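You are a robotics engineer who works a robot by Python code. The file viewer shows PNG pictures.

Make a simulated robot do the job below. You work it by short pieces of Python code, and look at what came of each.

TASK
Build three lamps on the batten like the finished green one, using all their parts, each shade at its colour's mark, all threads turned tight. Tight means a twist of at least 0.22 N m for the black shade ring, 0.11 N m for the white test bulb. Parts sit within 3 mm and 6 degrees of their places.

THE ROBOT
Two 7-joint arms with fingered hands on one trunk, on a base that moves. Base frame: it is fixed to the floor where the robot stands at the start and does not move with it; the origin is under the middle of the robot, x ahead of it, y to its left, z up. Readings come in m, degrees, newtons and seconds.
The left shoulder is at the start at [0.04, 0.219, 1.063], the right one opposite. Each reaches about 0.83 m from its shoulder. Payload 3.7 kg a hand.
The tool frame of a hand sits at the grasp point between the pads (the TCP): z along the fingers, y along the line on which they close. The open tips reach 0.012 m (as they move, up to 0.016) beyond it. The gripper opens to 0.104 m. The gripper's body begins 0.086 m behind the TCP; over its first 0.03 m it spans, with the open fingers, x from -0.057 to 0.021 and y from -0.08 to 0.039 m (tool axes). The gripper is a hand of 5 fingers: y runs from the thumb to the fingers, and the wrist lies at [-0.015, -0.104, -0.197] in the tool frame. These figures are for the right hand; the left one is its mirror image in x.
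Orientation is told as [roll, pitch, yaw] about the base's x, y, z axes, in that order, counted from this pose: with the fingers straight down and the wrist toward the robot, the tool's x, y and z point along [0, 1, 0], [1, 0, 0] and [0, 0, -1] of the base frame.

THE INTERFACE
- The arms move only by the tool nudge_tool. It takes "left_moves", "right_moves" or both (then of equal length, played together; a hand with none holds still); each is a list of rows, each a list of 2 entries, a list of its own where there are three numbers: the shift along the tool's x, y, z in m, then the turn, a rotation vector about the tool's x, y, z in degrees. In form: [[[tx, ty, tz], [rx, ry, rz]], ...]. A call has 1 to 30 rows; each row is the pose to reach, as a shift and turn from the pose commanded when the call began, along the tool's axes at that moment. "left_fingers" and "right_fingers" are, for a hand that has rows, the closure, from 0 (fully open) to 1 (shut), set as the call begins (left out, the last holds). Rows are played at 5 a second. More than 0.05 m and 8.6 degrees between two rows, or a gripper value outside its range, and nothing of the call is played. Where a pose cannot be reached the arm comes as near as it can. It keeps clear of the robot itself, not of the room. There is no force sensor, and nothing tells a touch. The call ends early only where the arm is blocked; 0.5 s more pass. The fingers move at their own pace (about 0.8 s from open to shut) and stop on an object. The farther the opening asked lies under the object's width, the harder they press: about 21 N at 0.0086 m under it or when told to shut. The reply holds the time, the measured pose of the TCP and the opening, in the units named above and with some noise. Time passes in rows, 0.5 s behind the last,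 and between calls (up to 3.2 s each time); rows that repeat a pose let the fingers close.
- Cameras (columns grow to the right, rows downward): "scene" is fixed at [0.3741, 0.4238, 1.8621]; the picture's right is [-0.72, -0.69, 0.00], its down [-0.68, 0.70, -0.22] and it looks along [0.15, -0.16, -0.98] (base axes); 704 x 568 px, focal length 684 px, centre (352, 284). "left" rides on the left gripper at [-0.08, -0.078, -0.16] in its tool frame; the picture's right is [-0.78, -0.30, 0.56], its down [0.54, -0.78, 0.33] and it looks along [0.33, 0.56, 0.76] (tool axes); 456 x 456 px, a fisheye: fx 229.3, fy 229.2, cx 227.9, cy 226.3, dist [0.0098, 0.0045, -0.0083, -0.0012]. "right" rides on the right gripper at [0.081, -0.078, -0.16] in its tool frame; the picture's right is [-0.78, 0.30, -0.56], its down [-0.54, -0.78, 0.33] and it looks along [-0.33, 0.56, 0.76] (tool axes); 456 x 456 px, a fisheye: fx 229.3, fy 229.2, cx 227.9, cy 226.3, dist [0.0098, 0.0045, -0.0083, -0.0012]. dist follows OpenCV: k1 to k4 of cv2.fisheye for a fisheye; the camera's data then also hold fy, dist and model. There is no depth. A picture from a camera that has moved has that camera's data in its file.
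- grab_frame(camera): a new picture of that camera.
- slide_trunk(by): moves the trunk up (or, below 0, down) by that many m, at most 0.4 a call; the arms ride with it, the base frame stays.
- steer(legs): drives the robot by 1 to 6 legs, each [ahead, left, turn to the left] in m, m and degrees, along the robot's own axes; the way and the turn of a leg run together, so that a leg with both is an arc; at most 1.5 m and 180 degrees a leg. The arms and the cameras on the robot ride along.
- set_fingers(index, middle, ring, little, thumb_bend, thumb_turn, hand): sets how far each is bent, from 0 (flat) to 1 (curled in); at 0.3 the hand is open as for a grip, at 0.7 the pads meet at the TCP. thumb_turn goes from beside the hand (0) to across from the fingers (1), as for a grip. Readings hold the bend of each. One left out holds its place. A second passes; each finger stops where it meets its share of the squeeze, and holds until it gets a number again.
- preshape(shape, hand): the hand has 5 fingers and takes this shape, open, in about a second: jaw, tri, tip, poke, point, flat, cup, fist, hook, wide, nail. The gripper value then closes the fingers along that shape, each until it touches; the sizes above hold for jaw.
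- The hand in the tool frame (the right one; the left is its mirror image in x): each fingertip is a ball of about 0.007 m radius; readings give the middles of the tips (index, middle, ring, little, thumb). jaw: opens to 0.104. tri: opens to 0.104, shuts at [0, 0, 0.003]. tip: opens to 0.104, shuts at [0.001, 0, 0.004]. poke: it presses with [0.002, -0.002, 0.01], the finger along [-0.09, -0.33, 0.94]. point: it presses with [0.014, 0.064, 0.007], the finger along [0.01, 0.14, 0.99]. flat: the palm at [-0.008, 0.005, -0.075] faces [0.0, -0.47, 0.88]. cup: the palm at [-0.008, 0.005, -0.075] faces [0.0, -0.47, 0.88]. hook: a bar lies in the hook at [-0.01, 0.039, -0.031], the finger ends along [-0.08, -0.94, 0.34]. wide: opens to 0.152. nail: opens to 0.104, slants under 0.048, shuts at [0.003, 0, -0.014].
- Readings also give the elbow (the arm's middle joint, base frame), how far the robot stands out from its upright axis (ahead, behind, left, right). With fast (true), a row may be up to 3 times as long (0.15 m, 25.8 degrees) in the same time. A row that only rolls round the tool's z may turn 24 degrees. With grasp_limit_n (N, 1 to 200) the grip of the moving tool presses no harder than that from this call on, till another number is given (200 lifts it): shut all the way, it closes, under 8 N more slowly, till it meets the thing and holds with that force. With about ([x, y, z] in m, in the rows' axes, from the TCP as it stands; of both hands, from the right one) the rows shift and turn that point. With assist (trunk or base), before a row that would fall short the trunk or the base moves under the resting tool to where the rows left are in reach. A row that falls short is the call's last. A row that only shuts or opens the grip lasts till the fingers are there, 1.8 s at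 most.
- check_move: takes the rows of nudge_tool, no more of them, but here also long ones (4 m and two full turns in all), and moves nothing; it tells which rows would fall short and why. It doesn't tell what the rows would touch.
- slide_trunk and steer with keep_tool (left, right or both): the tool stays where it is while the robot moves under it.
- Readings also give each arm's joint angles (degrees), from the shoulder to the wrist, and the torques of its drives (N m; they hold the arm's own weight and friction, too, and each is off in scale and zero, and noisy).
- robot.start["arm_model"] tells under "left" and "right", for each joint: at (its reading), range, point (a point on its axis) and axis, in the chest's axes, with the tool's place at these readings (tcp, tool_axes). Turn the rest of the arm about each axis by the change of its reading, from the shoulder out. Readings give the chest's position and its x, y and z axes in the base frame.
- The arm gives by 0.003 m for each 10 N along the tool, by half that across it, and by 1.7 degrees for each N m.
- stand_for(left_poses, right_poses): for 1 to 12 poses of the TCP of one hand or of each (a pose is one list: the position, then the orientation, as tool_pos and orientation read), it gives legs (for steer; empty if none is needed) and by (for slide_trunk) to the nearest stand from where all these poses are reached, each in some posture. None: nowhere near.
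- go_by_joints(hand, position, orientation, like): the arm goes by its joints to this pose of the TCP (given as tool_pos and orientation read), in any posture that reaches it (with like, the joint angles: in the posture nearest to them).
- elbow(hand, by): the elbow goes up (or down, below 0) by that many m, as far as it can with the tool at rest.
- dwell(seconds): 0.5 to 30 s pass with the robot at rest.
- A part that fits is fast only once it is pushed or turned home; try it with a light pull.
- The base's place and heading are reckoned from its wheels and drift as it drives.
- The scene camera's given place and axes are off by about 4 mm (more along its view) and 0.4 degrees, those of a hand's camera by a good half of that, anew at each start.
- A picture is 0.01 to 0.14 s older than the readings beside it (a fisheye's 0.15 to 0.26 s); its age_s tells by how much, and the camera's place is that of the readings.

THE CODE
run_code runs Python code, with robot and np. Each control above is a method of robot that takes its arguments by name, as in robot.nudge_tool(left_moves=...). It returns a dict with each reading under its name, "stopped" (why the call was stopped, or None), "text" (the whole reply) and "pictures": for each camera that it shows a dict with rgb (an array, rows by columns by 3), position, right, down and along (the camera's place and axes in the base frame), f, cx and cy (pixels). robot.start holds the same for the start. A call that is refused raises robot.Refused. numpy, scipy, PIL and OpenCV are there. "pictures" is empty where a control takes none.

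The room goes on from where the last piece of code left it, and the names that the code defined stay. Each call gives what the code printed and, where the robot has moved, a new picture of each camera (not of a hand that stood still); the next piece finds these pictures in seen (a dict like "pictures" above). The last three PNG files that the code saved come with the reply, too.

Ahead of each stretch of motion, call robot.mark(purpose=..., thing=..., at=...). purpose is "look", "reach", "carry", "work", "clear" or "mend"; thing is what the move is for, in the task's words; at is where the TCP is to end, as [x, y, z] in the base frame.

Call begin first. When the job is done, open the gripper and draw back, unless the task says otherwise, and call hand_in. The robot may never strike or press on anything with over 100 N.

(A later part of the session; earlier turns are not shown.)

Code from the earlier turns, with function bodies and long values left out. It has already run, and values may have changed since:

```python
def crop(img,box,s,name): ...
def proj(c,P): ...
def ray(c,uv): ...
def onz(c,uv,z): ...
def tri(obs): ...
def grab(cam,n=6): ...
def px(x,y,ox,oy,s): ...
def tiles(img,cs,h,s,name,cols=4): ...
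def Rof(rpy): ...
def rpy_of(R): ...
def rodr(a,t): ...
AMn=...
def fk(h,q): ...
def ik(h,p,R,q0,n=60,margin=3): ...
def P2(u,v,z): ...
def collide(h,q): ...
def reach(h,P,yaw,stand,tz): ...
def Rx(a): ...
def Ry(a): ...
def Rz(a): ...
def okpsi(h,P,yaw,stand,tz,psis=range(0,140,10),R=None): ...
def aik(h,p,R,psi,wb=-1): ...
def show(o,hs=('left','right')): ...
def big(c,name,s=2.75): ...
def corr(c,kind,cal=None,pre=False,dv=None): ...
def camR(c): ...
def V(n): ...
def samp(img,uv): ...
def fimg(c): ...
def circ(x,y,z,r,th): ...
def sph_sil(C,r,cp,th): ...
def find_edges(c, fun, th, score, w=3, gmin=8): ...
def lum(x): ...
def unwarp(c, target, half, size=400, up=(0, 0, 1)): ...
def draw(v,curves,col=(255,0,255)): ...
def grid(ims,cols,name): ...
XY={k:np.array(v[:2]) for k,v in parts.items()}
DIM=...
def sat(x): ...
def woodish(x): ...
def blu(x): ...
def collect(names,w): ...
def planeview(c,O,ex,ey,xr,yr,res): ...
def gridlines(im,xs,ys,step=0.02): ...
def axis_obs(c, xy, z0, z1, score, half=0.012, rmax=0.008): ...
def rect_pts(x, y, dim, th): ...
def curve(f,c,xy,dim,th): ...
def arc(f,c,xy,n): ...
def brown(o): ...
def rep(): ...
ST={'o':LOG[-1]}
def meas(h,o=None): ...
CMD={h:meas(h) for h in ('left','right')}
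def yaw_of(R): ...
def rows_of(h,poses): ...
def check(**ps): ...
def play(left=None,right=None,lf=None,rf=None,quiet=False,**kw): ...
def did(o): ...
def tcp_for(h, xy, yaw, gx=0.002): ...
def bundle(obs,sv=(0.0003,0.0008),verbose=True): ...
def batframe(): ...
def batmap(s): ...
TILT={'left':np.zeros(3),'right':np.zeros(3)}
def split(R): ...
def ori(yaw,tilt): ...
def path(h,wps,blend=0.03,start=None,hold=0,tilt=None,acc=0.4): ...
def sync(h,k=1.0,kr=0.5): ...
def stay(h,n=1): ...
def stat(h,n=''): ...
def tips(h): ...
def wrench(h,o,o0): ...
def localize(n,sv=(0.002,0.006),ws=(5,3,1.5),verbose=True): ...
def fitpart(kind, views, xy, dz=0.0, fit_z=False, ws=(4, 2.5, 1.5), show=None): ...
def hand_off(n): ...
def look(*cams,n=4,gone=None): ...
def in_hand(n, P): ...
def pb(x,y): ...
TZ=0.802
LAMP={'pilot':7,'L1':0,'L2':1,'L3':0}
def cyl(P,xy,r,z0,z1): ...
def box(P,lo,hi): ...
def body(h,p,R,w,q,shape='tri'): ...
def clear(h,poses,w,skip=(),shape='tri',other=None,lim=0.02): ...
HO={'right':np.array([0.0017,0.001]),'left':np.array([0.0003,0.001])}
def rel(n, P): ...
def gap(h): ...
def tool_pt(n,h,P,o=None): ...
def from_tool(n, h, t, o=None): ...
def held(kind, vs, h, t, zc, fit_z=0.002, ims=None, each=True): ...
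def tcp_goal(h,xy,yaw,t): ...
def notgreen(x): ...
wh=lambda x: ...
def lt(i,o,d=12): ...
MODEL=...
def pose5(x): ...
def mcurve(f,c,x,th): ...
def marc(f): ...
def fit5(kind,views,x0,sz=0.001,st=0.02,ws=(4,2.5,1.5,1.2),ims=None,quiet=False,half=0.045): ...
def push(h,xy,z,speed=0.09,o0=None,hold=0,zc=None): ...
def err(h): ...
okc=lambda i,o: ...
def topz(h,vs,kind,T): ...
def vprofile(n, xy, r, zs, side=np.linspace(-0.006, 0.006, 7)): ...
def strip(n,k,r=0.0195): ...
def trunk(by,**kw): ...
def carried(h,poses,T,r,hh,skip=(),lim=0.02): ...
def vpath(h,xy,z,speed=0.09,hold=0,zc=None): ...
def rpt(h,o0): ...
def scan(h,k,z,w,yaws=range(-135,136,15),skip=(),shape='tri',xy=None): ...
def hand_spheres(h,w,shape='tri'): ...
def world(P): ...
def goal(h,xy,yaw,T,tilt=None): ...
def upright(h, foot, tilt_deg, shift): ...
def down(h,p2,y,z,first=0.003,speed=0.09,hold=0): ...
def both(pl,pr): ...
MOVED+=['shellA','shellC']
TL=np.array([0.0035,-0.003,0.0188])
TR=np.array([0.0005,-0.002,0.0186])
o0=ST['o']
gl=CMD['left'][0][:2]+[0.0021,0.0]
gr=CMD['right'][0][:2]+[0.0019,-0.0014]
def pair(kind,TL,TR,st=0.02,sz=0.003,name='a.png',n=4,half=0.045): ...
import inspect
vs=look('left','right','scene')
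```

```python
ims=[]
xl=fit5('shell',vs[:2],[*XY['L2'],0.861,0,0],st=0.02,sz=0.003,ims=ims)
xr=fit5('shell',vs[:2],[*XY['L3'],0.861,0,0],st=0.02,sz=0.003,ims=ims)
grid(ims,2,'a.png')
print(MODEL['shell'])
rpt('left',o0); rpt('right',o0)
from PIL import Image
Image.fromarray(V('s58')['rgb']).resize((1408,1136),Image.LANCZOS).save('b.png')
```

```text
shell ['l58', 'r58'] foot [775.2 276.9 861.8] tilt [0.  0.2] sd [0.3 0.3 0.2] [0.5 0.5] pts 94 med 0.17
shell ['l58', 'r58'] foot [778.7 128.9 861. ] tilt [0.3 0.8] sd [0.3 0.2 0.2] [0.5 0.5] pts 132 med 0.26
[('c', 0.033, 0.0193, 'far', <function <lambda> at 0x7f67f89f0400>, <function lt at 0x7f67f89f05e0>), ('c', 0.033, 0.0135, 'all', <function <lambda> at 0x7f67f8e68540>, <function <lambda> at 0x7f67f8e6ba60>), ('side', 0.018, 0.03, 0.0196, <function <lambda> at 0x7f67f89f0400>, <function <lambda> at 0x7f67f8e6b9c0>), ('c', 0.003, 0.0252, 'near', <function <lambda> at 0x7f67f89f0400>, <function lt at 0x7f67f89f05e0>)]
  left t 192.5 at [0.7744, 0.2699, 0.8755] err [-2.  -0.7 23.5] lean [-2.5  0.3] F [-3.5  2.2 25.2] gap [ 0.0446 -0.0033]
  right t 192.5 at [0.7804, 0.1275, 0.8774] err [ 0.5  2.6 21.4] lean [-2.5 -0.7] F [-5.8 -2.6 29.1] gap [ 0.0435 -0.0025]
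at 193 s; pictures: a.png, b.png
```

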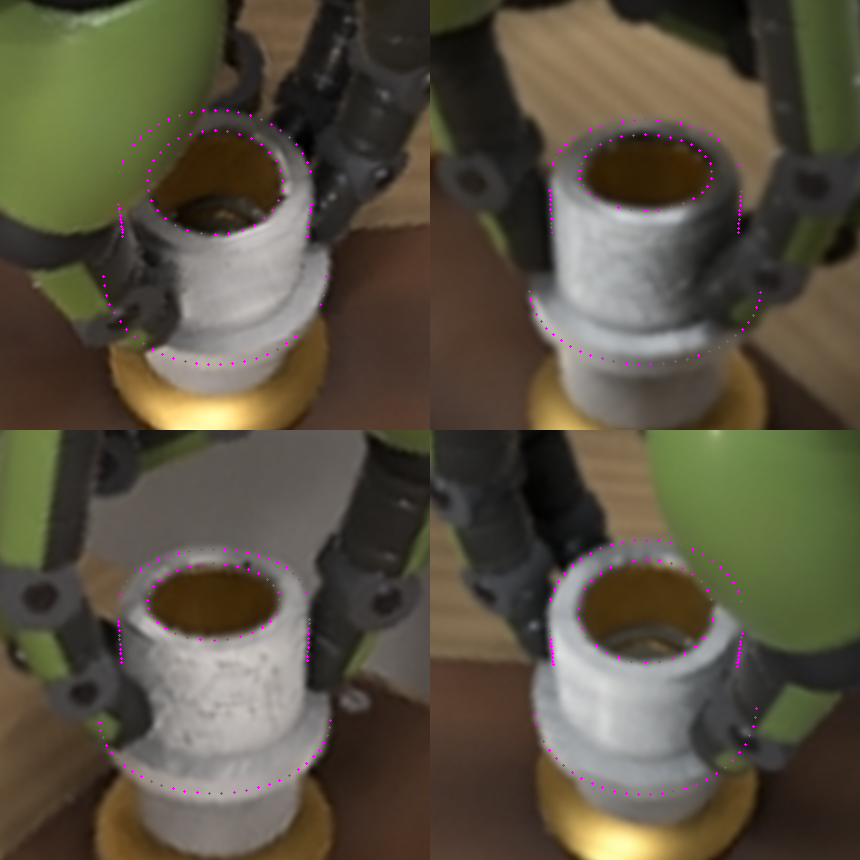

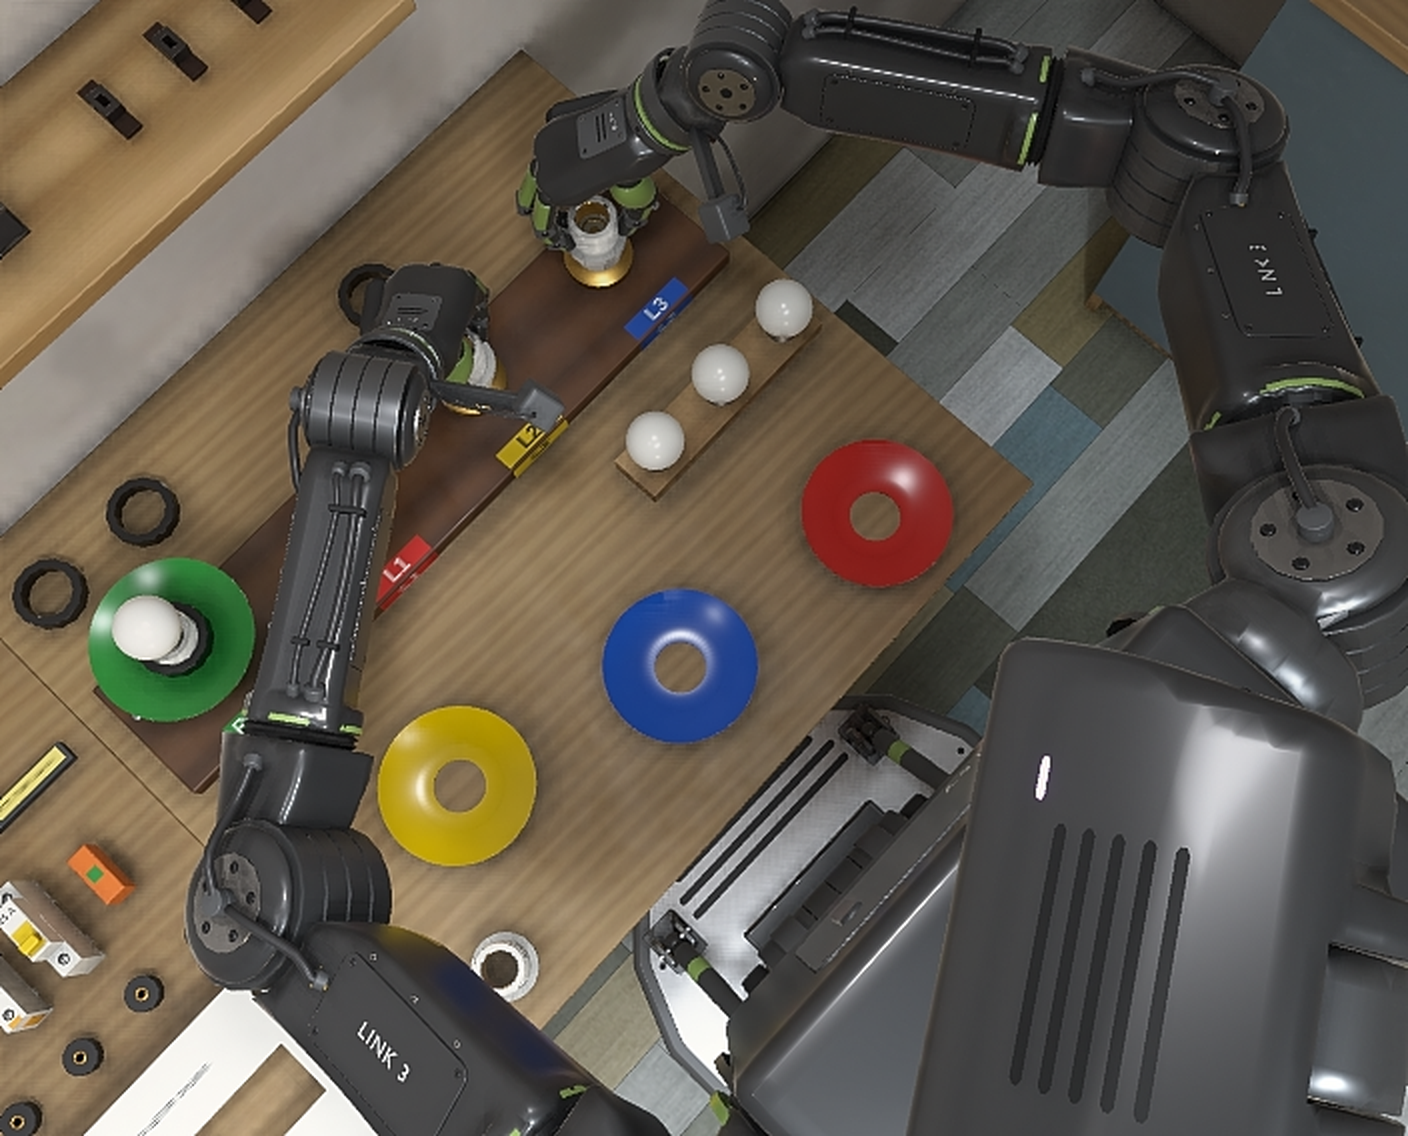

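```python
robot.mark(purpose='work',thing='white sleeve',at=[*XY['L2'],0.875])
play(left=vpath('left',CMD['left'][0][:2],0.843,0.2),right=vpath('right',CMD['right'][0][:2],0.851,0.2),quiet=True)
rpt('left',o0); rpt('right',o0)
vs=look('left','right'); ims=[]
xl=fit5('shell',vs[:2],[*XY['L2'],0.861,0,0],st=0.02,sz=0.003,ims=ims)
xr=fit5('shell',vs[:2],[*XY['L3'],0.861,0,0],st=0.02,sz=0.003,ims=ims)
grid(ims,2,'a.png')
```

```text
left t 193.2 at [0.7757, 0.2691, 0.8758] err [-0.7 -1.5 32.8] lean [-2.4  0.4] F [ 1.4 -1.  35.3] gap [ 0.0452 -0.0036]
  right t 193.2 at [0.7804, 0.1278, 0.8769] err [ 0.5  2.9 25.9] lean [-2.5 -0.9] F [-4.8 -5.  33. ] gap [ 0.0454 -0.0035]
l59 pts 123 med 0.21 dv [-0.8 -0.2 -0.9 -0.3  4.2 -1.9]
   hand off [0.1 0.3 1.1]
r59 pts 165 med 0.12 dv [ 1.7 -1.9  0.8  1.3 -2.6  1.7]
   hand off [2.  1.4 1.1]
shell ['l59', 'r59'] foot [774.9 277.  861.9] tilt [0.2 0.4] sd [0.3 0.3 0.2] [0.5 0.5] pts 94 med 0.16
shell ['l59', 'r59'] foot [778.6 128.9 861.1] tilt [0.3 0.8] sd [0.3 0.2 0.2] [0.5 0.5] pts 133 med 0.26
at 193 s; pictures: scene, a.png
```

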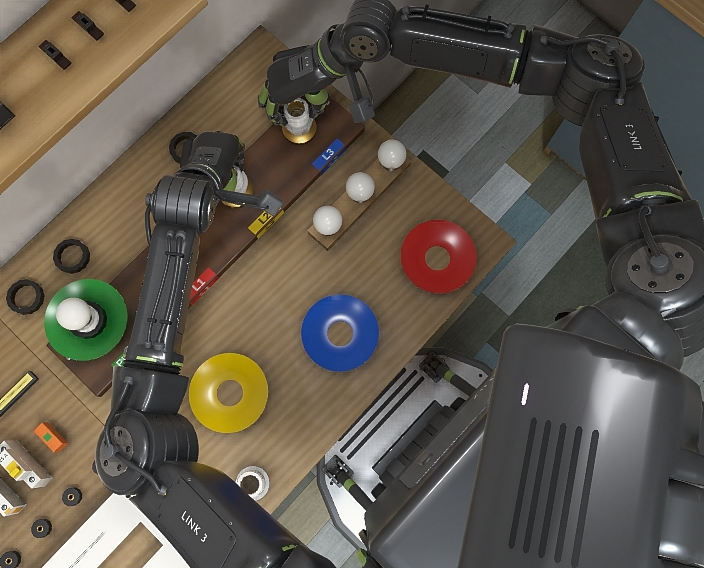

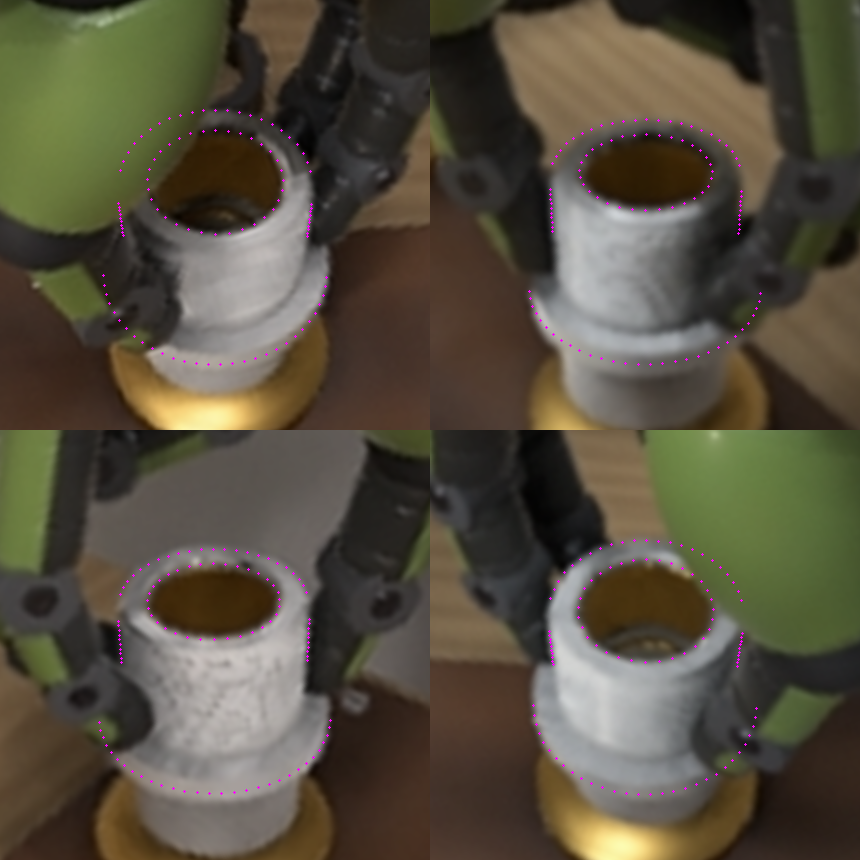

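```python
play(left=vpath('left',CMD['left'][0][:2],0.883,0.3),right=vpath('right',CMD['right'][0][:2],0.884,0.3),quiet=True)
rpt('left',o0); rpt('right',o0)
vs=look('left','right'); ims=[]
xl=fit5('shell',vs[:2],[*XY['L2'],0.862,0,0],st=0.02,sz=0.003,ims=ims)
xr=fit5('shell',vs[:2],[*XY['L3'],0.862,0,0],st=0.02,sz=0.003,ims=ims)
grid(ims,2,'a.png')
```

```text
left t 194.5 at [0.7743, 0.2717, 0.8789] err [-2.1  1.1 -4.1] lean [-1.  -0.1] F [ 2.9 -3.3 -4.7] gap [ 0.0455 -0.0026]
  right t 194.5 at [0.7802, 0.1269, 0.8798] err [ 0.3  2.  -4.2] lean [-1.2  0.2] F [ 5.6  3.  -7.8] gap [ 0.0446 -0.001 ]
l60 pts 130 med 0.21 dv [-0.3  0.7 -0.7 -0.3  3.3 -3. ]
   hand off [-0.2  0.9  0.4]
r60 pts 169 med 0.13 dv [ 0.3 -2.3  1.7  1.5 -3.5  0.7]
   hand off [ 1.5  2.5 -0.3]
shell ['l60', 'r60'] foot [775.3 276.8 861.7] tilt [-0.   0.4] sd [0.3 0.3 0.2] [0.5 0.5] pts 93 med 0.16
shell ['l60', 'r60'] foot [778.6 128.7 860.8] tilt [0.2 0.9] sd [0.3 0.2 0.2] [0.5 0.5] pts 134 med 0.22
at 194 s; pictures: scene, right, left, a.png
```

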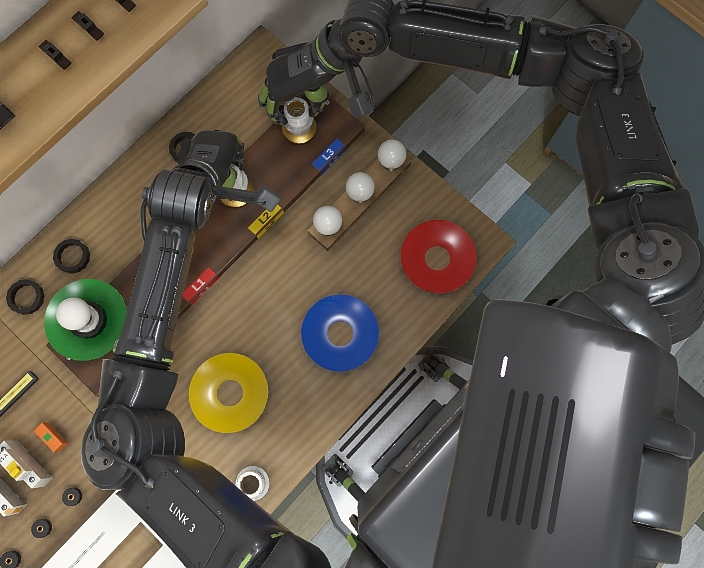

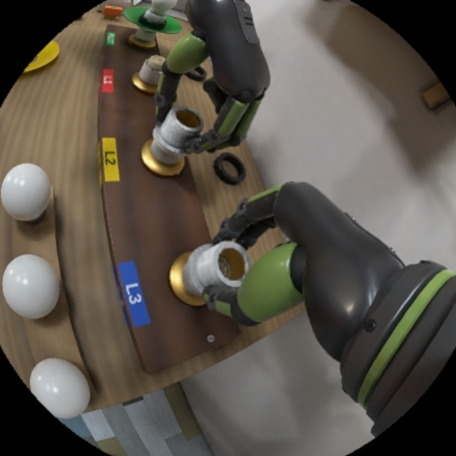

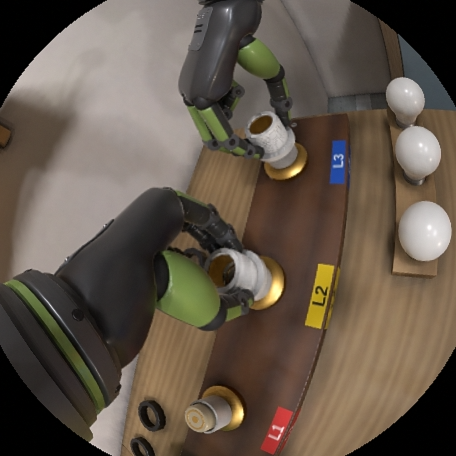

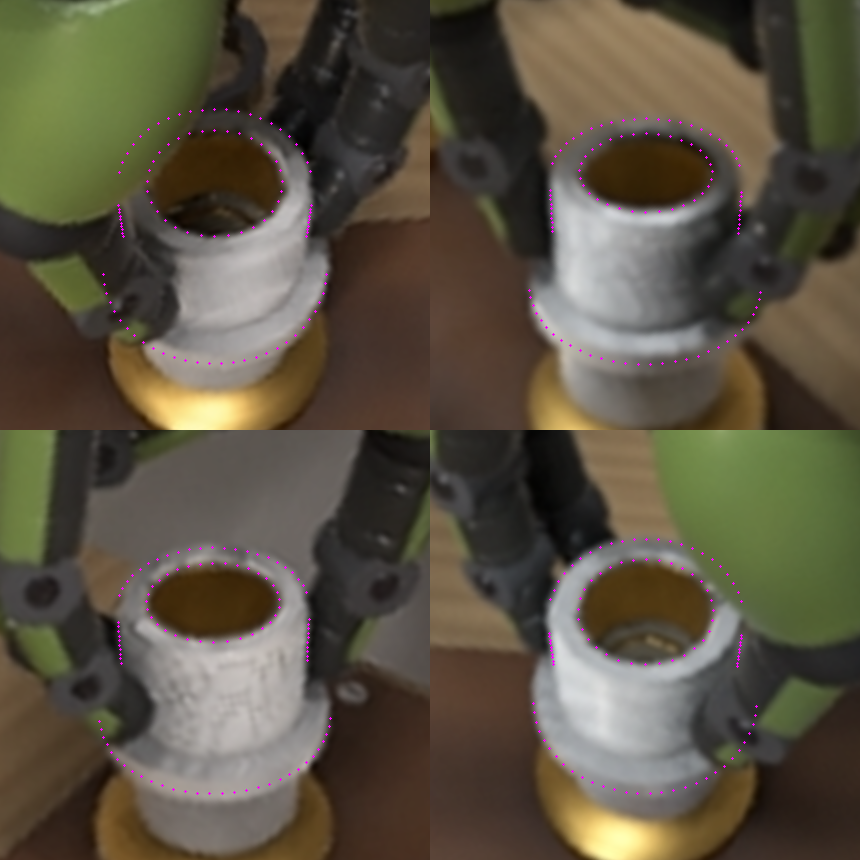

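```python
LAMP['L2']=LAMP['L3']=4
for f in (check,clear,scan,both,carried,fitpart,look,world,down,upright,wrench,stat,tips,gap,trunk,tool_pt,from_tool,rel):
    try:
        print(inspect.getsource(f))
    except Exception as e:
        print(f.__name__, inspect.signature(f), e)
print({k:np.round(v,4) for k,v in XY.items()}); print(DIM); print(MOVED, LAMP, HO, TILT)
```

```text
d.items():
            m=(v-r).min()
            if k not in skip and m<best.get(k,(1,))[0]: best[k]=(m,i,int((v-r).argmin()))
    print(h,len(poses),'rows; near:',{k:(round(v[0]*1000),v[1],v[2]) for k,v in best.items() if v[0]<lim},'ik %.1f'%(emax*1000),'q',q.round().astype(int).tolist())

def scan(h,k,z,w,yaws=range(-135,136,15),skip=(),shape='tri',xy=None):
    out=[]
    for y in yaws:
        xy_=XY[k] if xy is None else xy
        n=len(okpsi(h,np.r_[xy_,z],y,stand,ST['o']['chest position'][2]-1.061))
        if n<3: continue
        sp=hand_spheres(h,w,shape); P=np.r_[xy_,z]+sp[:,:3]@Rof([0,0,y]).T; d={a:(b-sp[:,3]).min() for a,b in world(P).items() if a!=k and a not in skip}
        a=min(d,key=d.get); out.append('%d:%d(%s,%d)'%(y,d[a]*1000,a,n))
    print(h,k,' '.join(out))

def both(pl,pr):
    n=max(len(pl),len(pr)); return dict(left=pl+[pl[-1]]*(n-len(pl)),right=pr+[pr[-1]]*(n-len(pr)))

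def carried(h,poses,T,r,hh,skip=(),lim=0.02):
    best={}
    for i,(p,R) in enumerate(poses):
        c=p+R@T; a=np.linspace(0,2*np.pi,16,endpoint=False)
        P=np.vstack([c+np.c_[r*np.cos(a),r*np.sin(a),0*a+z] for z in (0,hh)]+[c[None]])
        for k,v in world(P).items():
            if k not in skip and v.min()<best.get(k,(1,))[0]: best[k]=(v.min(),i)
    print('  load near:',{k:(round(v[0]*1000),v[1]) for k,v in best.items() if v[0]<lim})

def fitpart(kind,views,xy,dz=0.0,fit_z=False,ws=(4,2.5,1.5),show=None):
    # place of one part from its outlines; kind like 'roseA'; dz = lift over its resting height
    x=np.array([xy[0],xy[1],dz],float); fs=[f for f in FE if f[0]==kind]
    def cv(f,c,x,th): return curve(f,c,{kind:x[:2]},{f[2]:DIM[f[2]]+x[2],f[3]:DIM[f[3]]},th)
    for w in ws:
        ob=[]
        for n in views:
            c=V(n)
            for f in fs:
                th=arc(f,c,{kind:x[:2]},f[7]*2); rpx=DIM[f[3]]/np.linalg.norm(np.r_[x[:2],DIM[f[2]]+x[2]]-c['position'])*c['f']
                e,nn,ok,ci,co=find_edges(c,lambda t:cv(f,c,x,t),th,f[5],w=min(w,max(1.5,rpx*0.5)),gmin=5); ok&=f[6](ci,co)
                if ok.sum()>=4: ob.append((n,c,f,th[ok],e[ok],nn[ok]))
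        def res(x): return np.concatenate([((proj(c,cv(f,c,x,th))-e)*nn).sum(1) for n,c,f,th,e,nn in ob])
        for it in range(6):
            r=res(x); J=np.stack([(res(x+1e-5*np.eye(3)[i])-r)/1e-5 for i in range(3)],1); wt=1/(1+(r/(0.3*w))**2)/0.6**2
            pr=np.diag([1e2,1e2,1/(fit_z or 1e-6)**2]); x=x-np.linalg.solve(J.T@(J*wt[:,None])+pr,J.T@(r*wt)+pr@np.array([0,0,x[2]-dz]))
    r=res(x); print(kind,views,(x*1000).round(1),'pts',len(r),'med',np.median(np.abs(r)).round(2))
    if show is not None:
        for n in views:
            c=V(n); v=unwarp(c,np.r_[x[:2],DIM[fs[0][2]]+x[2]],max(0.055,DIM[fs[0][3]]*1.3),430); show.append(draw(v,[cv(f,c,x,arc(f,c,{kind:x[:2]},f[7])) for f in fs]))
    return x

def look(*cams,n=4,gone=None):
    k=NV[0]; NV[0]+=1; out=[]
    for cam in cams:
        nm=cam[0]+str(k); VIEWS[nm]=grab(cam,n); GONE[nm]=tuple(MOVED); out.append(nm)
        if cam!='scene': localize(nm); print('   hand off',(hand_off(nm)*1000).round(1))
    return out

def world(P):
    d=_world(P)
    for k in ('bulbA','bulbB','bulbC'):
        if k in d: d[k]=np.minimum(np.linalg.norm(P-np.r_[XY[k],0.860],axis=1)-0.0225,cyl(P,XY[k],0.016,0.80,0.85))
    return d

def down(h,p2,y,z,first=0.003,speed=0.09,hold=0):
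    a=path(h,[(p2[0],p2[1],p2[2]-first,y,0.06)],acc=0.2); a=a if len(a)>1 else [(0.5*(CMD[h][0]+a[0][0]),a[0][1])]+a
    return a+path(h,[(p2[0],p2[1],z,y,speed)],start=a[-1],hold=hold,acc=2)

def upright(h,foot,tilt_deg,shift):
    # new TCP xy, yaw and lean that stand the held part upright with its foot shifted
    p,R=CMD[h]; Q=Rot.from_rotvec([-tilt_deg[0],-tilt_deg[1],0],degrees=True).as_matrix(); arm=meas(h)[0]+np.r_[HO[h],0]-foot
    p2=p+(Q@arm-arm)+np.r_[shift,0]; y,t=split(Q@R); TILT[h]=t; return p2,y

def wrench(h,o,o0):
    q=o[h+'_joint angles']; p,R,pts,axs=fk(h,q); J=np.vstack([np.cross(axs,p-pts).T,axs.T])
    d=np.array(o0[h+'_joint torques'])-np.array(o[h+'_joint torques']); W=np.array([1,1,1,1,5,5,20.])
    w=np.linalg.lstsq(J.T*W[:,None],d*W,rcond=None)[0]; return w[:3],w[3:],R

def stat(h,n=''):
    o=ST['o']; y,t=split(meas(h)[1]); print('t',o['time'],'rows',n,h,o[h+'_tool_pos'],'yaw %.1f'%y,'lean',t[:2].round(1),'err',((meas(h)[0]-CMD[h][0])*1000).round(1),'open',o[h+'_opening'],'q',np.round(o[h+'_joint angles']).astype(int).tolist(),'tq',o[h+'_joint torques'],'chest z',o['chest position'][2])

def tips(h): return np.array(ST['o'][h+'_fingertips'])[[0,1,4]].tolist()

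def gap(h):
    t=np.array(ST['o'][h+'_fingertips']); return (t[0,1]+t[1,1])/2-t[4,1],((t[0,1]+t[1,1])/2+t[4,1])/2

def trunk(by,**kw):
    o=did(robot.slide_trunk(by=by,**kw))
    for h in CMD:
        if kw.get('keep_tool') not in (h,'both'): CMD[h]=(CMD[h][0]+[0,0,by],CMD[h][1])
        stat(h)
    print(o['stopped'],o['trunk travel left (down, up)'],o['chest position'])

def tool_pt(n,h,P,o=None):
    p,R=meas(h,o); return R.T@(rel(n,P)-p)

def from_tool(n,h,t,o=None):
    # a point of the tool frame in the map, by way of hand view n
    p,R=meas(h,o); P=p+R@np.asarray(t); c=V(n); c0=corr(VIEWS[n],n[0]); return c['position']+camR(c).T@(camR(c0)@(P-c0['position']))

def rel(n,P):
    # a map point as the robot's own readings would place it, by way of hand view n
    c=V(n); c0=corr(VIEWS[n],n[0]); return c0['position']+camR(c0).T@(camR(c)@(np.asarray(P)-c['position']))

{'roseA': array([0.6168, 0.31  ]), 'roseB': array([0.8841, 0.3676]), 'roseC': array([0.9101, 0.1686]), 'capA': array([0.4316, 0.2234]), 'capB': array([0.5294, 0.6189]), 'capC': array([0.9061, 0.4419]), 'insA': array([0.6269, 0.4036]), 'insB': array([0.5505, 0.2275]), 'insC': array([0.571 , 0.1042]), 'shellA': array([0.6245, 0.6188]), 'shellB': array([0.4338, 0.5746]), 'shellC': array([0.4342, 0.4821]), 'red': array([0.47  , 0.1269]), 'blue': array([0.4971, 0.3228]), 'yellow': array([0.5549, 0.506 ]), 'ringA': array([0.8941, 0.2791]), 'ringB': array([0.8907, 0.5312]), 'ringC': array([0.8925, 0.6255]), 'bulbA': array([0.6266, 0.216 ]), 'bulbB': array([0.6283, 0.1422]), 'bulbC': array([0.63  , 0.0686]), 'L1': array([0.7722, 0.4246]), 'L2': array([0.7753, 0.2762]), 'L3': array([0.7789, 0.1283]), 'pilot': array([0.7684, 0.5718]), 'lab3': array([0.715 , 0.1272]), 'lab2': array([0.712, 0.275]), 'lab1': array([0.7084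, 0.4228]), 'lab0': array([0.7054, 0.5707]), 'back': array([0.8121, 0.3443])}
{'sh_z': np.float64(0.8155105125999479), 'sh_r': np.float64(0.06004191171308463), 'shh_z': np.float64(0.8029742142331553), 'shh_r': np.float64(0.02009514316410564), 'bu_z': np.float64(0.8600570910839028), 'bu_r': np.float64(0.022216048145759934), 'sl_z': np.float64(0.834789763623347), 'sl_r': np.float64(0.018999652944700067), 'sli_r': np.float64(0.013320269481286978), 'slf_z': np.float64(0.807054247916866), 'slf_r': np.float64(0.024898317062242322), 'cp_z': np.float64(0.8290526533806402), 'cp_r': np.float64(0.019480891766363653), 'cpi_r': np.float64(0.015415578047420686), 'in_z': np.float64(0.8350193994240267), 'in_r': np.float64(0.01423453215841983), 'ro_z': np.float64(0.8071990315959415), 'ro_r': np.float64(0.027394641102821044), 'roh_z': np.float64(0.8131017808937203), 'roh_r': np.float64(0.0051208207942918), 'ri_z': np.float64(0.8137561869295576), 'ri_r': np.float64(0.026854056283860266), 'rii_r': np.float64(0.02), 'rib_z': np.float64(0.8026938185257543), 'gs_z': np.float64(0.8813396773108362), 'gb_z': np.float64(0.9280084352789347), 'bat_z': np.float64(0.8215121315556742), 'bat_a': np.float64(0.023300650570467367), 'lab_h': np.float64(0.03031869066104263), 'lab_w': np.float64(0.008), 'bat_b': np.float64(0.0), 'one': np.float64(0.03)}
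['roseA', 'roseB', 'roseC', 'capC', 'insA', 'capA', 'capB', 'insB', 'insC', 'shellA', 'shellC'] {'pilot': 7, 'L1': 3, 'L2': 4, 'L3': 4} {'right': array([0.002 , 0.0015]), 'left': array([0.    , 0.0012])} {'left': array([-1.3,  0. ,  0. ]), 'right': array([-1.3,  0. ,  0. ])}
at 194 s; pictures: none, as the robot has not moved
```

```python
scan('left','shellB',0.821,0.07)
scan('left','L1',0.88,0.06,skip=('L1',))
for k in ('blue','red'): scan('right',k,0.815,0.10)
for k in ('yellow','red'): scan('left',k,0.815,0.10)
scan('right','L3',0.88,0.06); scan('left','L2',0.88,0.06); scan('right','L2',0.88,0.06);scan('right','L1',0.88,0.06)
```

```text
left shellB -135:59(yellow,8) -120:54(yellow,8) -105:52(yellow,9) -90:46(yellow,9) -75:35(yellow,10) -60:26(yellow,10) -45:22(yellow,11) 90:51(next,3) 105:44(yellow,4) 120:34(yellow,4) 135:28(yellow,4)
left L1 -120:9(shelf,13) -105:16(shelf,13) -90:29(shelf,13) -75:36(pilot,14) -60:41(pilot,14) -45:47(batten,14) -30:47(batten,14) -15:47(batten,14) 0:47(batten,14) 15:47(batten,14) 30:47(batten,14) 45:44(pilot,14) 60:36(pilot,11) 75:32(pilot,8) 90:32(pilot,6) 105:33(shelf,6)
right blue -135:71(yellow,6) -120:63(yellow,6) -105:61(yellow,5) -90:65(red,4) -75:68(red,3) -30:63(rack,3) -15:66(rack,5) 0:75(rack,11) 15:82(bulbA,10) 30:76(yellow,10) 45:66(yellow,10) 60:62(yellow,10) 75:60(yellow,10) 90:61(yellow,11) 105:68(yellow,11) 120:74(rack,11) 135:66(rack,11)
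right red -135:80(bulbB,6) -120:73(blue,5) -105:67(blue,4) -90:68(blue,4) 30:67(bulbB,11) 45:77(bulbB,11) 60:70(blue,10) 75:67(blue,10) 90:65(blue,10) 105:68(blue,9) 120:77(blue,9) 135:82(bulbC,8)
left yellow -135:65(blue,10) -120:60(blue,11) -105:61(blue,10) -90:62(blue,10) -75:69(blue,10) -60:57(shellB,10) -45:47(shellB,10) -30:43(shellB,10) -15:46(shellB,10) 0:56(shellB,10) 15:70(shellB,10) 30:74(batten,10) 45:71(blue,5) 105:61(shellB,4) 120:49(shellB,5) 135:42(shellB,5)
left red -135:80(bulbB,10) -120:73(blue,11) -105:67(blue,11) -90:68(blue,10) -75:74(blue,10) -60:74(bulbB,9) -45:74(bulbB,8)
right L3 -135:10(shelf,5) -120:17(shelf,5) -105:17(shelf,5) -90:23(shelf,6) -75:43(shelf,9) -60:47(batten,14) -45:47(batten,14) -30:47(batten,14) -15:47(batten,14) 0:47(batten,14) 15:47(batten,14) 30:47(batten,14) 45:47(batten,14) 60:47(batten,14) 75:47(batten,13) 90:47(batten,13) 105:47(batten,13) 120:47(batten,14)
left L2 -105:16(shelf,13) -90:29(shelf,13) -75:47(batten,14) -60:47(batten,14) -45:47(batten,14) -30:47(batten,14) -15:47(batten,14) 0:47(batten,14) 15:47(batten,13) 30:47(batten,12) 45:47(batten,11)
right L2 -105:31(shelf,9) -90:47(batten,7) -75:47(batten,7) -60:47(batten,13) -45:47(batten,14) -30:47(batten,14) -15:47(batten,14) 0:47(batten,14) 15:47(batten,14) 30:47(batten,14) 45:47(batten,14) 60:47(batten,14) 75:47(batten,14) 90:32(shelf,13) 105:18(shelf,13) 120:13(shelf,13)
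right L1 -30:47(batten,10) -15:47(batten,12) 0:47(batten,13) 15:47(batten,13) 30:47(batten,14) 45:45(pilot,14) 60:37(pilot,14) 75:34(pilot,14) 90:32(shelf,13)
at 194 s; pictures: none, as the robot has not moved
```

```python
pL=meas('left')[0]; pR=meas('right')[0]
rl=vpath('left',CMD['left'][0][:2],0.878,0.3); rr=vpath('right',CMD['right'][0][:2],0.879,0.3)
print(len(rl),len(rr))
gl=goal('left',XY['shellB'],-70,np.array([0,-0.002,0.0188])); gr=goal('right',XY['blue'],45,np.array([-0.002,0,0.0]))
cl=CMD['left'][0]; cr=CMD['right'][0]
pl=path('left',[(cl[0],cl[1],0.935,-50,0.6,0.02),(0.47,0.545,0.925,-68,1.0,0.05),(*gl,0.862,-70,0.7)],start=rl[-1])
pr=path('right',[(cr[0],cr[1],0.94,50,0.6,0.02),(0.56,0.28,0.935,46,0.9,0.05),(*gr,0.875,45,0.7)],start=rr[-1])
clear('left',pl,0.071,other=pr,lim=0.04); clear('right',pr,0.071,other=pl,lim=0.04)
print(check(**both(pl,pr)))
```

```text
2 2
left 16 rows; near: {'shellB': (20, 15, 19), 'L2': (10, 0, 19), 'other arm': (38, 0, 1)} ik 8.3 q [37, 95, -84, 139, 79, -23, -35]
right 14 rows; near: {'L3': (13, 0, 0), 'other arm': (37, 0, 1), 'self': (25, 13, 15)} ik 0.0 q [42, 35, -83, 140, 18, -80, 51]
every row is in reach
left fingertips at the last pose, as now bent (base frame): [[0.432, 0.551, 0.86], [0.449, 0.556, 0.86], [0.455, 0.586, 0.928], [0.466, 0.591, 0.933], [0.425, 0.596, 0.858]]
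right fingertips at the last pose, as now bent (base frame): [[0.502, 0.345, 0.871], [0.516, 0.332, 0.872], [0.508, 0.302, 0.94], [0.516, 0.292, 0.944], [0.477, 0.306, 0.871]]
at 194 s; pictures: scene
```

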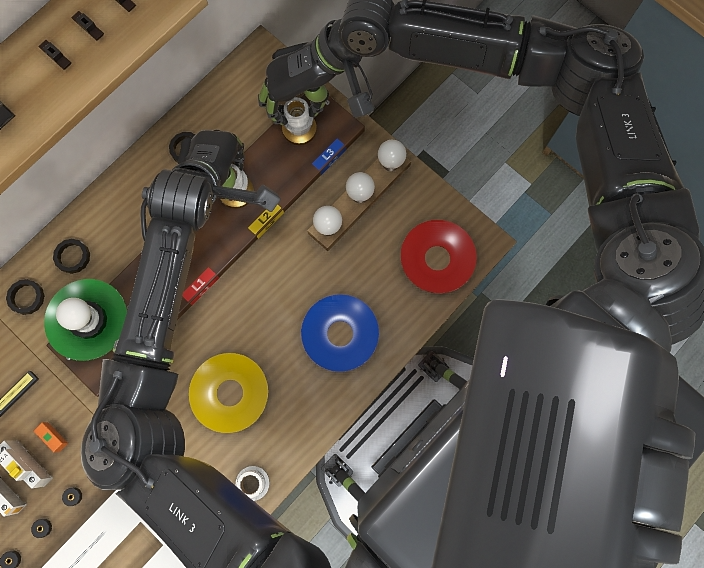

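```python
print(AMn['left']['rng'].tolist())
robot.mark(purpose='clear',thing='white sleeve',at=[*XY['L2'],0.935])
play(left=rl[-1:],right=rr[-1:],quiet=True)
play(left=stay('left'),right=stay('right'),lf=0.33,rf=0.33,quiet=True)
print(gap('left'),gap('right'))
YL,YR=-78,52
gl=goal('left',XY['shellB'],YL,np.array([0,-0.002,0.0188])); gr=goal('right',XY['blue'],YR,np.array([-0.002,0,0.0]))
cl=CMD['left'][0]; cr=CMD['right'][0]
pl=path('left',[(cl[0],cl[1],0.935,-50,0.6,0.02),(0.48,0.535,0.91,-74,1.0,0.05),(*gl,0.862,YL,0.7)])
pr=path('right',[(cr[0],cr[1],0.94,50,0.6,0.02),(0.57,0.27,0.93,51,0.9,0.05),(*gr,0.865,YR,0.7)])
clear('left',pl,0.071,other=pr,lim=0.04); clear('right',pr,0.071,other=pl,lim=0.04)
robot.mark(purpose='reach',thing='white sleeve and blue shade',at=[*gl,0.862])
play(left=pl,right=pr)
o=did(robot.preshape(shape='wide',hand='right'))
print(o['right_fingertips'],o['right_opening'])
vs=look('left','right','scene'); ims=[]
xs=fit5('shell',vs[:1]+vs[1:2],[*XY['shellB'],TZ,0,0],st=0.003,sz=0.0005,ims=ims)
xb=fitpart('blue',vs[:2],XY['blue'],show=ims)
grid(ims,2,'a.png')
print('sleeve in tool',tool_pt(vs[0],'left',xs[:3]).round(4),'shade in tool',tool_pt(vs[1],'right',np.r_[xb[:2],DIM['sh_z']]).round(4))
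```

```text
[[-66.0, 170.0], [-23.0, 147.0], [-147.0, 147.0], [2.0, 144.0], [-164.0, 164.0], [-115.0, 115.0], [-172.0, 172.0]]
(np.float64(0.0862), np.float64(-0.0003999999999999976)) (np.float64(0.08454999999999999), np.float64(-2.5000000000000716e-05))
left 16 rows; near: {'shellB': (20, 15, 19), 'L2': (10, 0, 19), 'other arm': (38, 0, 1)} ik 0.0 q [33, 94, -77, 137, 91, -28, -51]
right 14 rows; near: {'blue': (38, 13, 19), 'L3': (13, 0, 0), 'other arm': (37, 0, 1), 'self': (26, 13, 15)} ik 0.0 q [41, 37, -82, 138, 22, -73, 42]
t 200.8 rows 16 left [0.4336, 0.573, 0.8616] yaw -78.0 lean [-1.3  0. ] err [-0.6  1.2 -0.4] open 0.0682 q [33, 93, -76, 137, 90, -28, -49] tq [3.79, 12.9, 3.47, 3.12, 0.34, 0.38, 0.04] chest z 1.2118
t 200.8 rows 16 right [0.494, 0.3229, 0.8651] yaw 51.8 lean [-1.4 -0.1] err [0.5 0.4 0.1] open 0.0686 q [40, 38, -81, 138, 22, -72, 42] tq [7.74, 1.28, 4.39, 4.3, -0.42, 0.74, 0.01] chest z 1.2118
[[0.0052, 0.0821, -0.0138], [-0.0114, 0.0814, -0.0128], [-0.0289, 0.0746, -0.0125], [-0.047, 0.0694, -0.0293], [-0.001, -0.083, -0.0144]] 0.15
l61 pts 74 med 0.17 dv [ 0.4 -0.4 -0.1  2.8  0.1 -0.9]
   hand off [-0.5 -0.3  0.1]
r61 pts 207 med 0.12 dv [ 1.  -1.7  1.7 -0.9 -0.5  0.7]
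   hand off [ 1.9  1.8 -0.1]
shell ['l61', 'r61'] foot [434.6 574.4 801.9] tilt [0. 0.] sd [0.2 0.2 0.2] [0.2 0.2] pts 116 med 0.22
blue ['l61', 'r61'] [497.1 322.7   0. ] pts 80 med 0.09
sleeve in tool [ 0.0021 -0.0032  0.06  ] shade in tool [-0.0023 -0.002   0.0493]
at 202 s; pictures: scene, right, left, a.png
```

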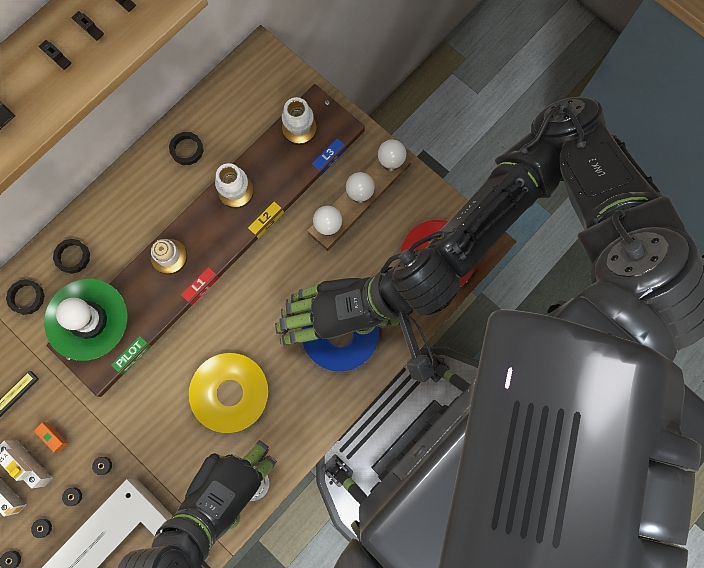

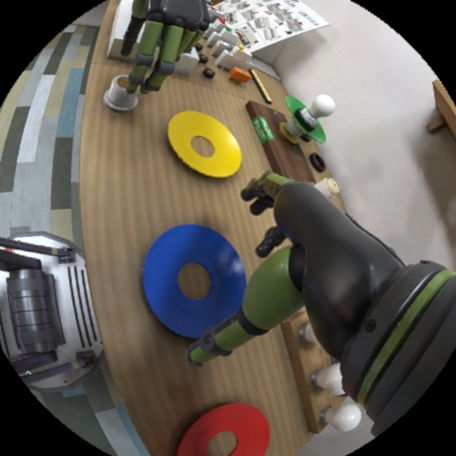

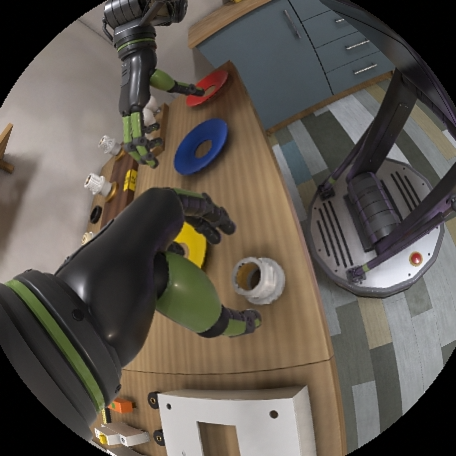

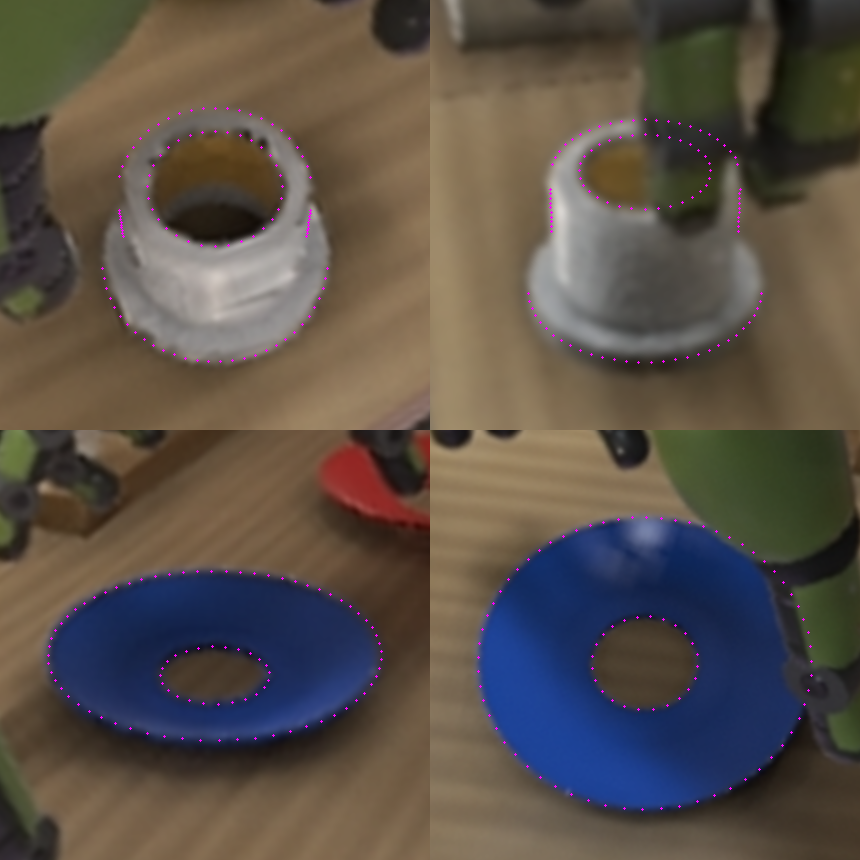

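```python
TILT['right']=np.array([-0.5,0,0])
Rr=meas('right')[1]
t=tool_pt(vs[1],'right',np.r_[xb[:2],DIM['sh_z']])
P=rel(vs[1],np.r_[xb[:2],DIM['sh_z']]); gr=P[:2]-(ori(YR,TILT['right'])@np.array([-0.006,-0.0005,-0.003]))[:2]-err('right')[:2]
print(gr,CMD['right'][0])
robot.mark(purpose='reach',thing='white sleeve and blue shade',at=[*gl,0.821])
pl=path('left',[(*gl,0.821,YL,0.25)]); pr=path('right',[(*gr,0.84,YR,0.3,0.01),(*gr,0.8125,YR,0.2)])
o0=ST['o']
play(left=pl,right=pr,rf=0.08)
print(ST['o']['right_fingertips'],ST['o']['right_opening'])
vs=look('left','right'); 
print('sleeve in tool',tool_pt(vs[0],'left',xs[:3]).round(4),'shade in tool',tool_pt(vs[1],'right',np.r_[xb[:2],DIM['sh_z']]).round(4))
grid([draw(unwarp(V(n),np.r_[xb[:2],0.82],0.1,600),[]) for n in vs[:2]],2,'a.png')
```

```text
[0.4905 0.3245] [0.4935 0.3225 0.865 ]
t 203.4 rows 6 left [0.4346, 0.571, 0.8204] yaw -78.0 lean [-1.3  0. ] err [ 0.4 -0.8 -0.6] open 0.0682 q [29, 88, -78, 132, 85, -25, -49] tq [4.08, 13.84, 3.44, 3.5, 0.48, 0.38, -0.03] chest z 1.2119
t 203.4 rows 6 right [0.4903, 0.3239, 0.8118] yaw 51.8 lean [-0.6 -0. ] err [-0.2 -0.6 -0.7] open 0.1402 q [35, 38, -84, 130, 16, -65, 40] tq [8.5, 1.61, 3.71, 4.53, -0.58, 0.72, 0.06] chest z 1.2119
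[[0.0054, 0.0765, -0.009], [-0.0104, 0.0771, -0.0084], [-0.0273, 0.0763, -0.0124], [-0.0437, 0.0729, -0.0315], [0.0005, -0.0781, -0.0098]] 0.1402
l62 pts 86 med 0.2 dv [ 1.1  0.6 -0.8  2.8 -1.1 -0.4]
   hand off [-1.   1.  -0.3]
r62 pts 153 med 0.12 dv [ 2.5 -1.6  0.1 -2.6 -1.2  1.8]
   hand off [2.1 0.9 1.9]
sleeve in tool [ 0.0016 -0.0031  0.0184] shade in tool [-0.0049  0.0018 -0.0021]
at 203 s; pictures: scene, right, left, a.png
```

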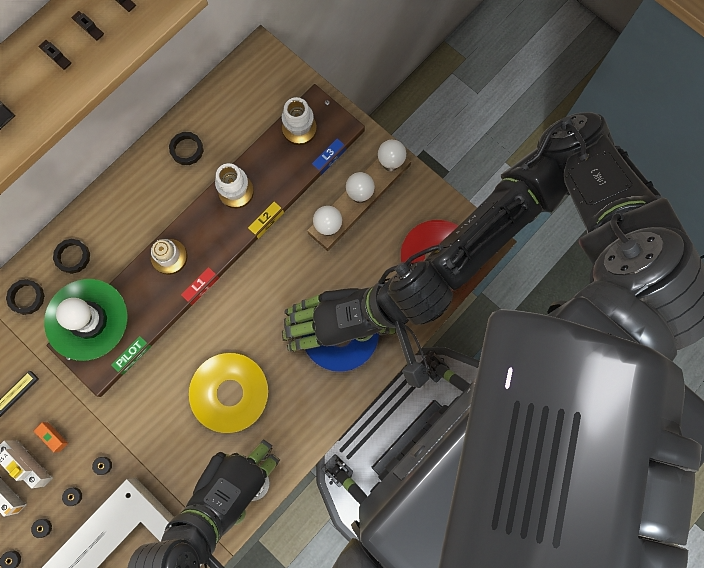

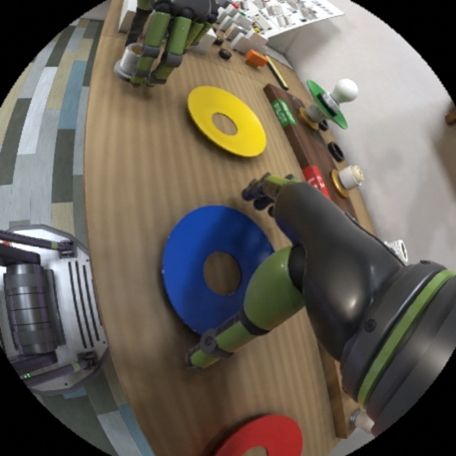

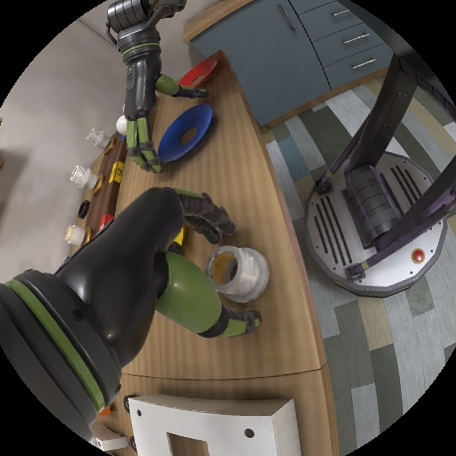

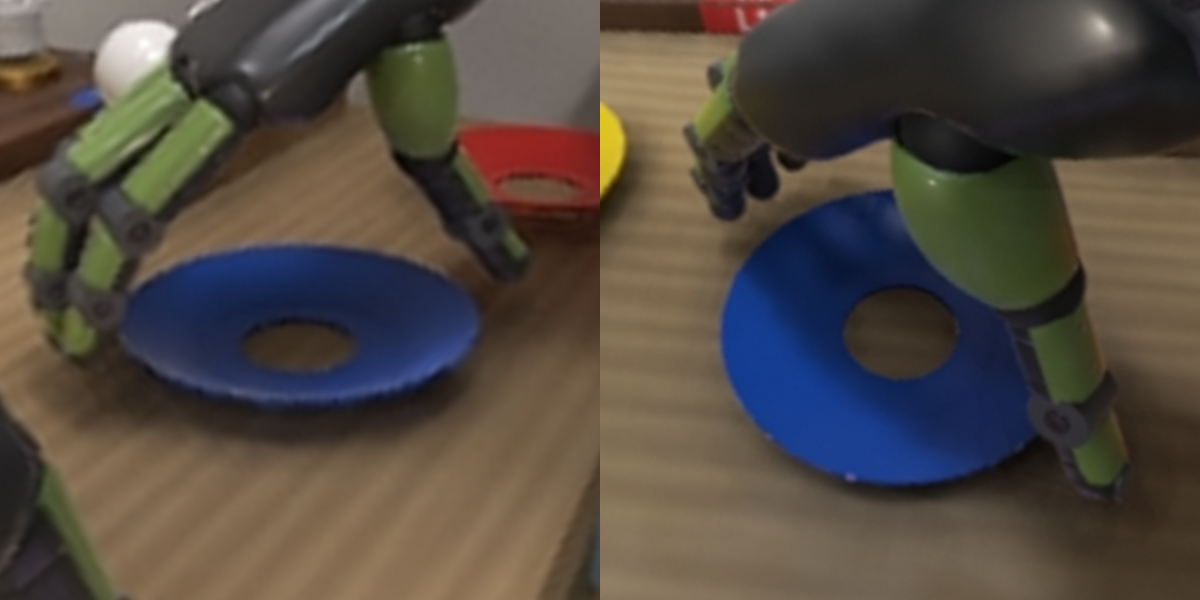

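```python
pr=[(CMD['right'][0]+[0.0008,0.0008,-0.0018],CMD['right'][1])]*3
play(left=stay('left',3),right=pr,lf=1.0,rf=0.31,grasp_limit_n=10)
print(ST['o']['right_fingertips'],gap('left'))
print(ST['o']['text'][-900:])
robot.dwell(seconds=0.5)
vs=look('left','right'); ims=[]
xb2=fitpart('blue',vs[:2],xb[:2],fit_z=0.003,show=ims)
grid([draw(unwarp(V(n),np.r_[xb[:2],0.82],0.1,600),[]) for n in vs[:2]],2,'a.png')
```

```text
t 204.4 rows 3 left [0.4348, 0.5711, 0.8206] yaw -78.0 lean [-1.3  0. ] err [ 0.6 -0.7 -0.4] open 0.0455 q [29, 88, -78, 132, 85, -25, -49] tq [3.67, 13.52, 3.3, 3.14, 0.38, 0.44, 0.03] chest z 1.2119
t 204.4 rows 3 right [0.4927, 0.3269, 0.8102] yaw 51.8 lean [-0.7  0. ] err [ 1.4  1.6 -0.5] open 0.1204 q [35, 37, -84, 130, 15, -65, 40] tq [7.47, 1.26, 3.73, 4.32, -0.44, 0.51, -0.01] chest z 1.2119
[[0.0059, 0.0587, 0.0018], [-0.0111, 0.0606, 0.0022], [-0.0264, 0.0581, 0.0005], [-0.0434, 0.057, -0.0186], [0.0005, -0.0693, -0.0045]] (np.float64(0.05865), np.float64(-0.001975000000000001))
bow: [0.2784, 0.8686, 1.1825]
right_tool_pos: [0.4927, 0.3269, 0.8102]
right_orientation: [0.0, -0.7, 51.8]
right_opening: 0.1204
right_shape: wide
right_bend: [0.31, 0.29, 0.31, 0.31, 0.07, 1.0]
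right_fingertips: [[0.0059, 0.0587, 0.0018], [-0.0111, 0.0606, 0.0022], [-0.0264, 0.0581, 0.0005], [-0.0434, 0.057, -0.0186], [0.0005, -0.0693, -0.0045]]
right_joint angles: [35.0, 37.2, -83.6, 129.9, 15.4, -65.0, 40.2]
right_joint torques: [7.47, 1.26, 3.73, 4.32, -0.44, 0.51, -0.01]
right_elbow: [0.413, -0.0621, 0.9975]
left joints allow a turn about the tool's z of: [220.0, 0.0]
right joints allow a turn about the tool's z of: [100.0, -250.0]
trunk travel left (down, up): [-0.449, 0.023]
robot x, y, heading: [0.217, 0.3356, 0.6]
stands out: [0.353, 0.308, 0.603, 0.458]
chest position: [0.2196, 0.3356, 1.2119]
chest axes: [[1.0, 0.0035, -0.0006], [-0.0035, 1.0, -0.0011], [0.0006, 0.0011, 1.0]]
l63 pts 85 med 0.19 dv [ 1.   0.5 -0.3  3.  -0.8 -0.2]
   hand off [-0.8  0.6 -0.5]
r63 pts 147 med 0.11 dv [ 0.3 -1.5 -0.5 -2.3 -1.4  0. ]
   hand off [0.  1.2 1.1]
blue ['l63', 'r63'] [496.  319.7   0.2] pts 52 med 0.08
at 205 s; pictures: scene, right, left, a.png
```

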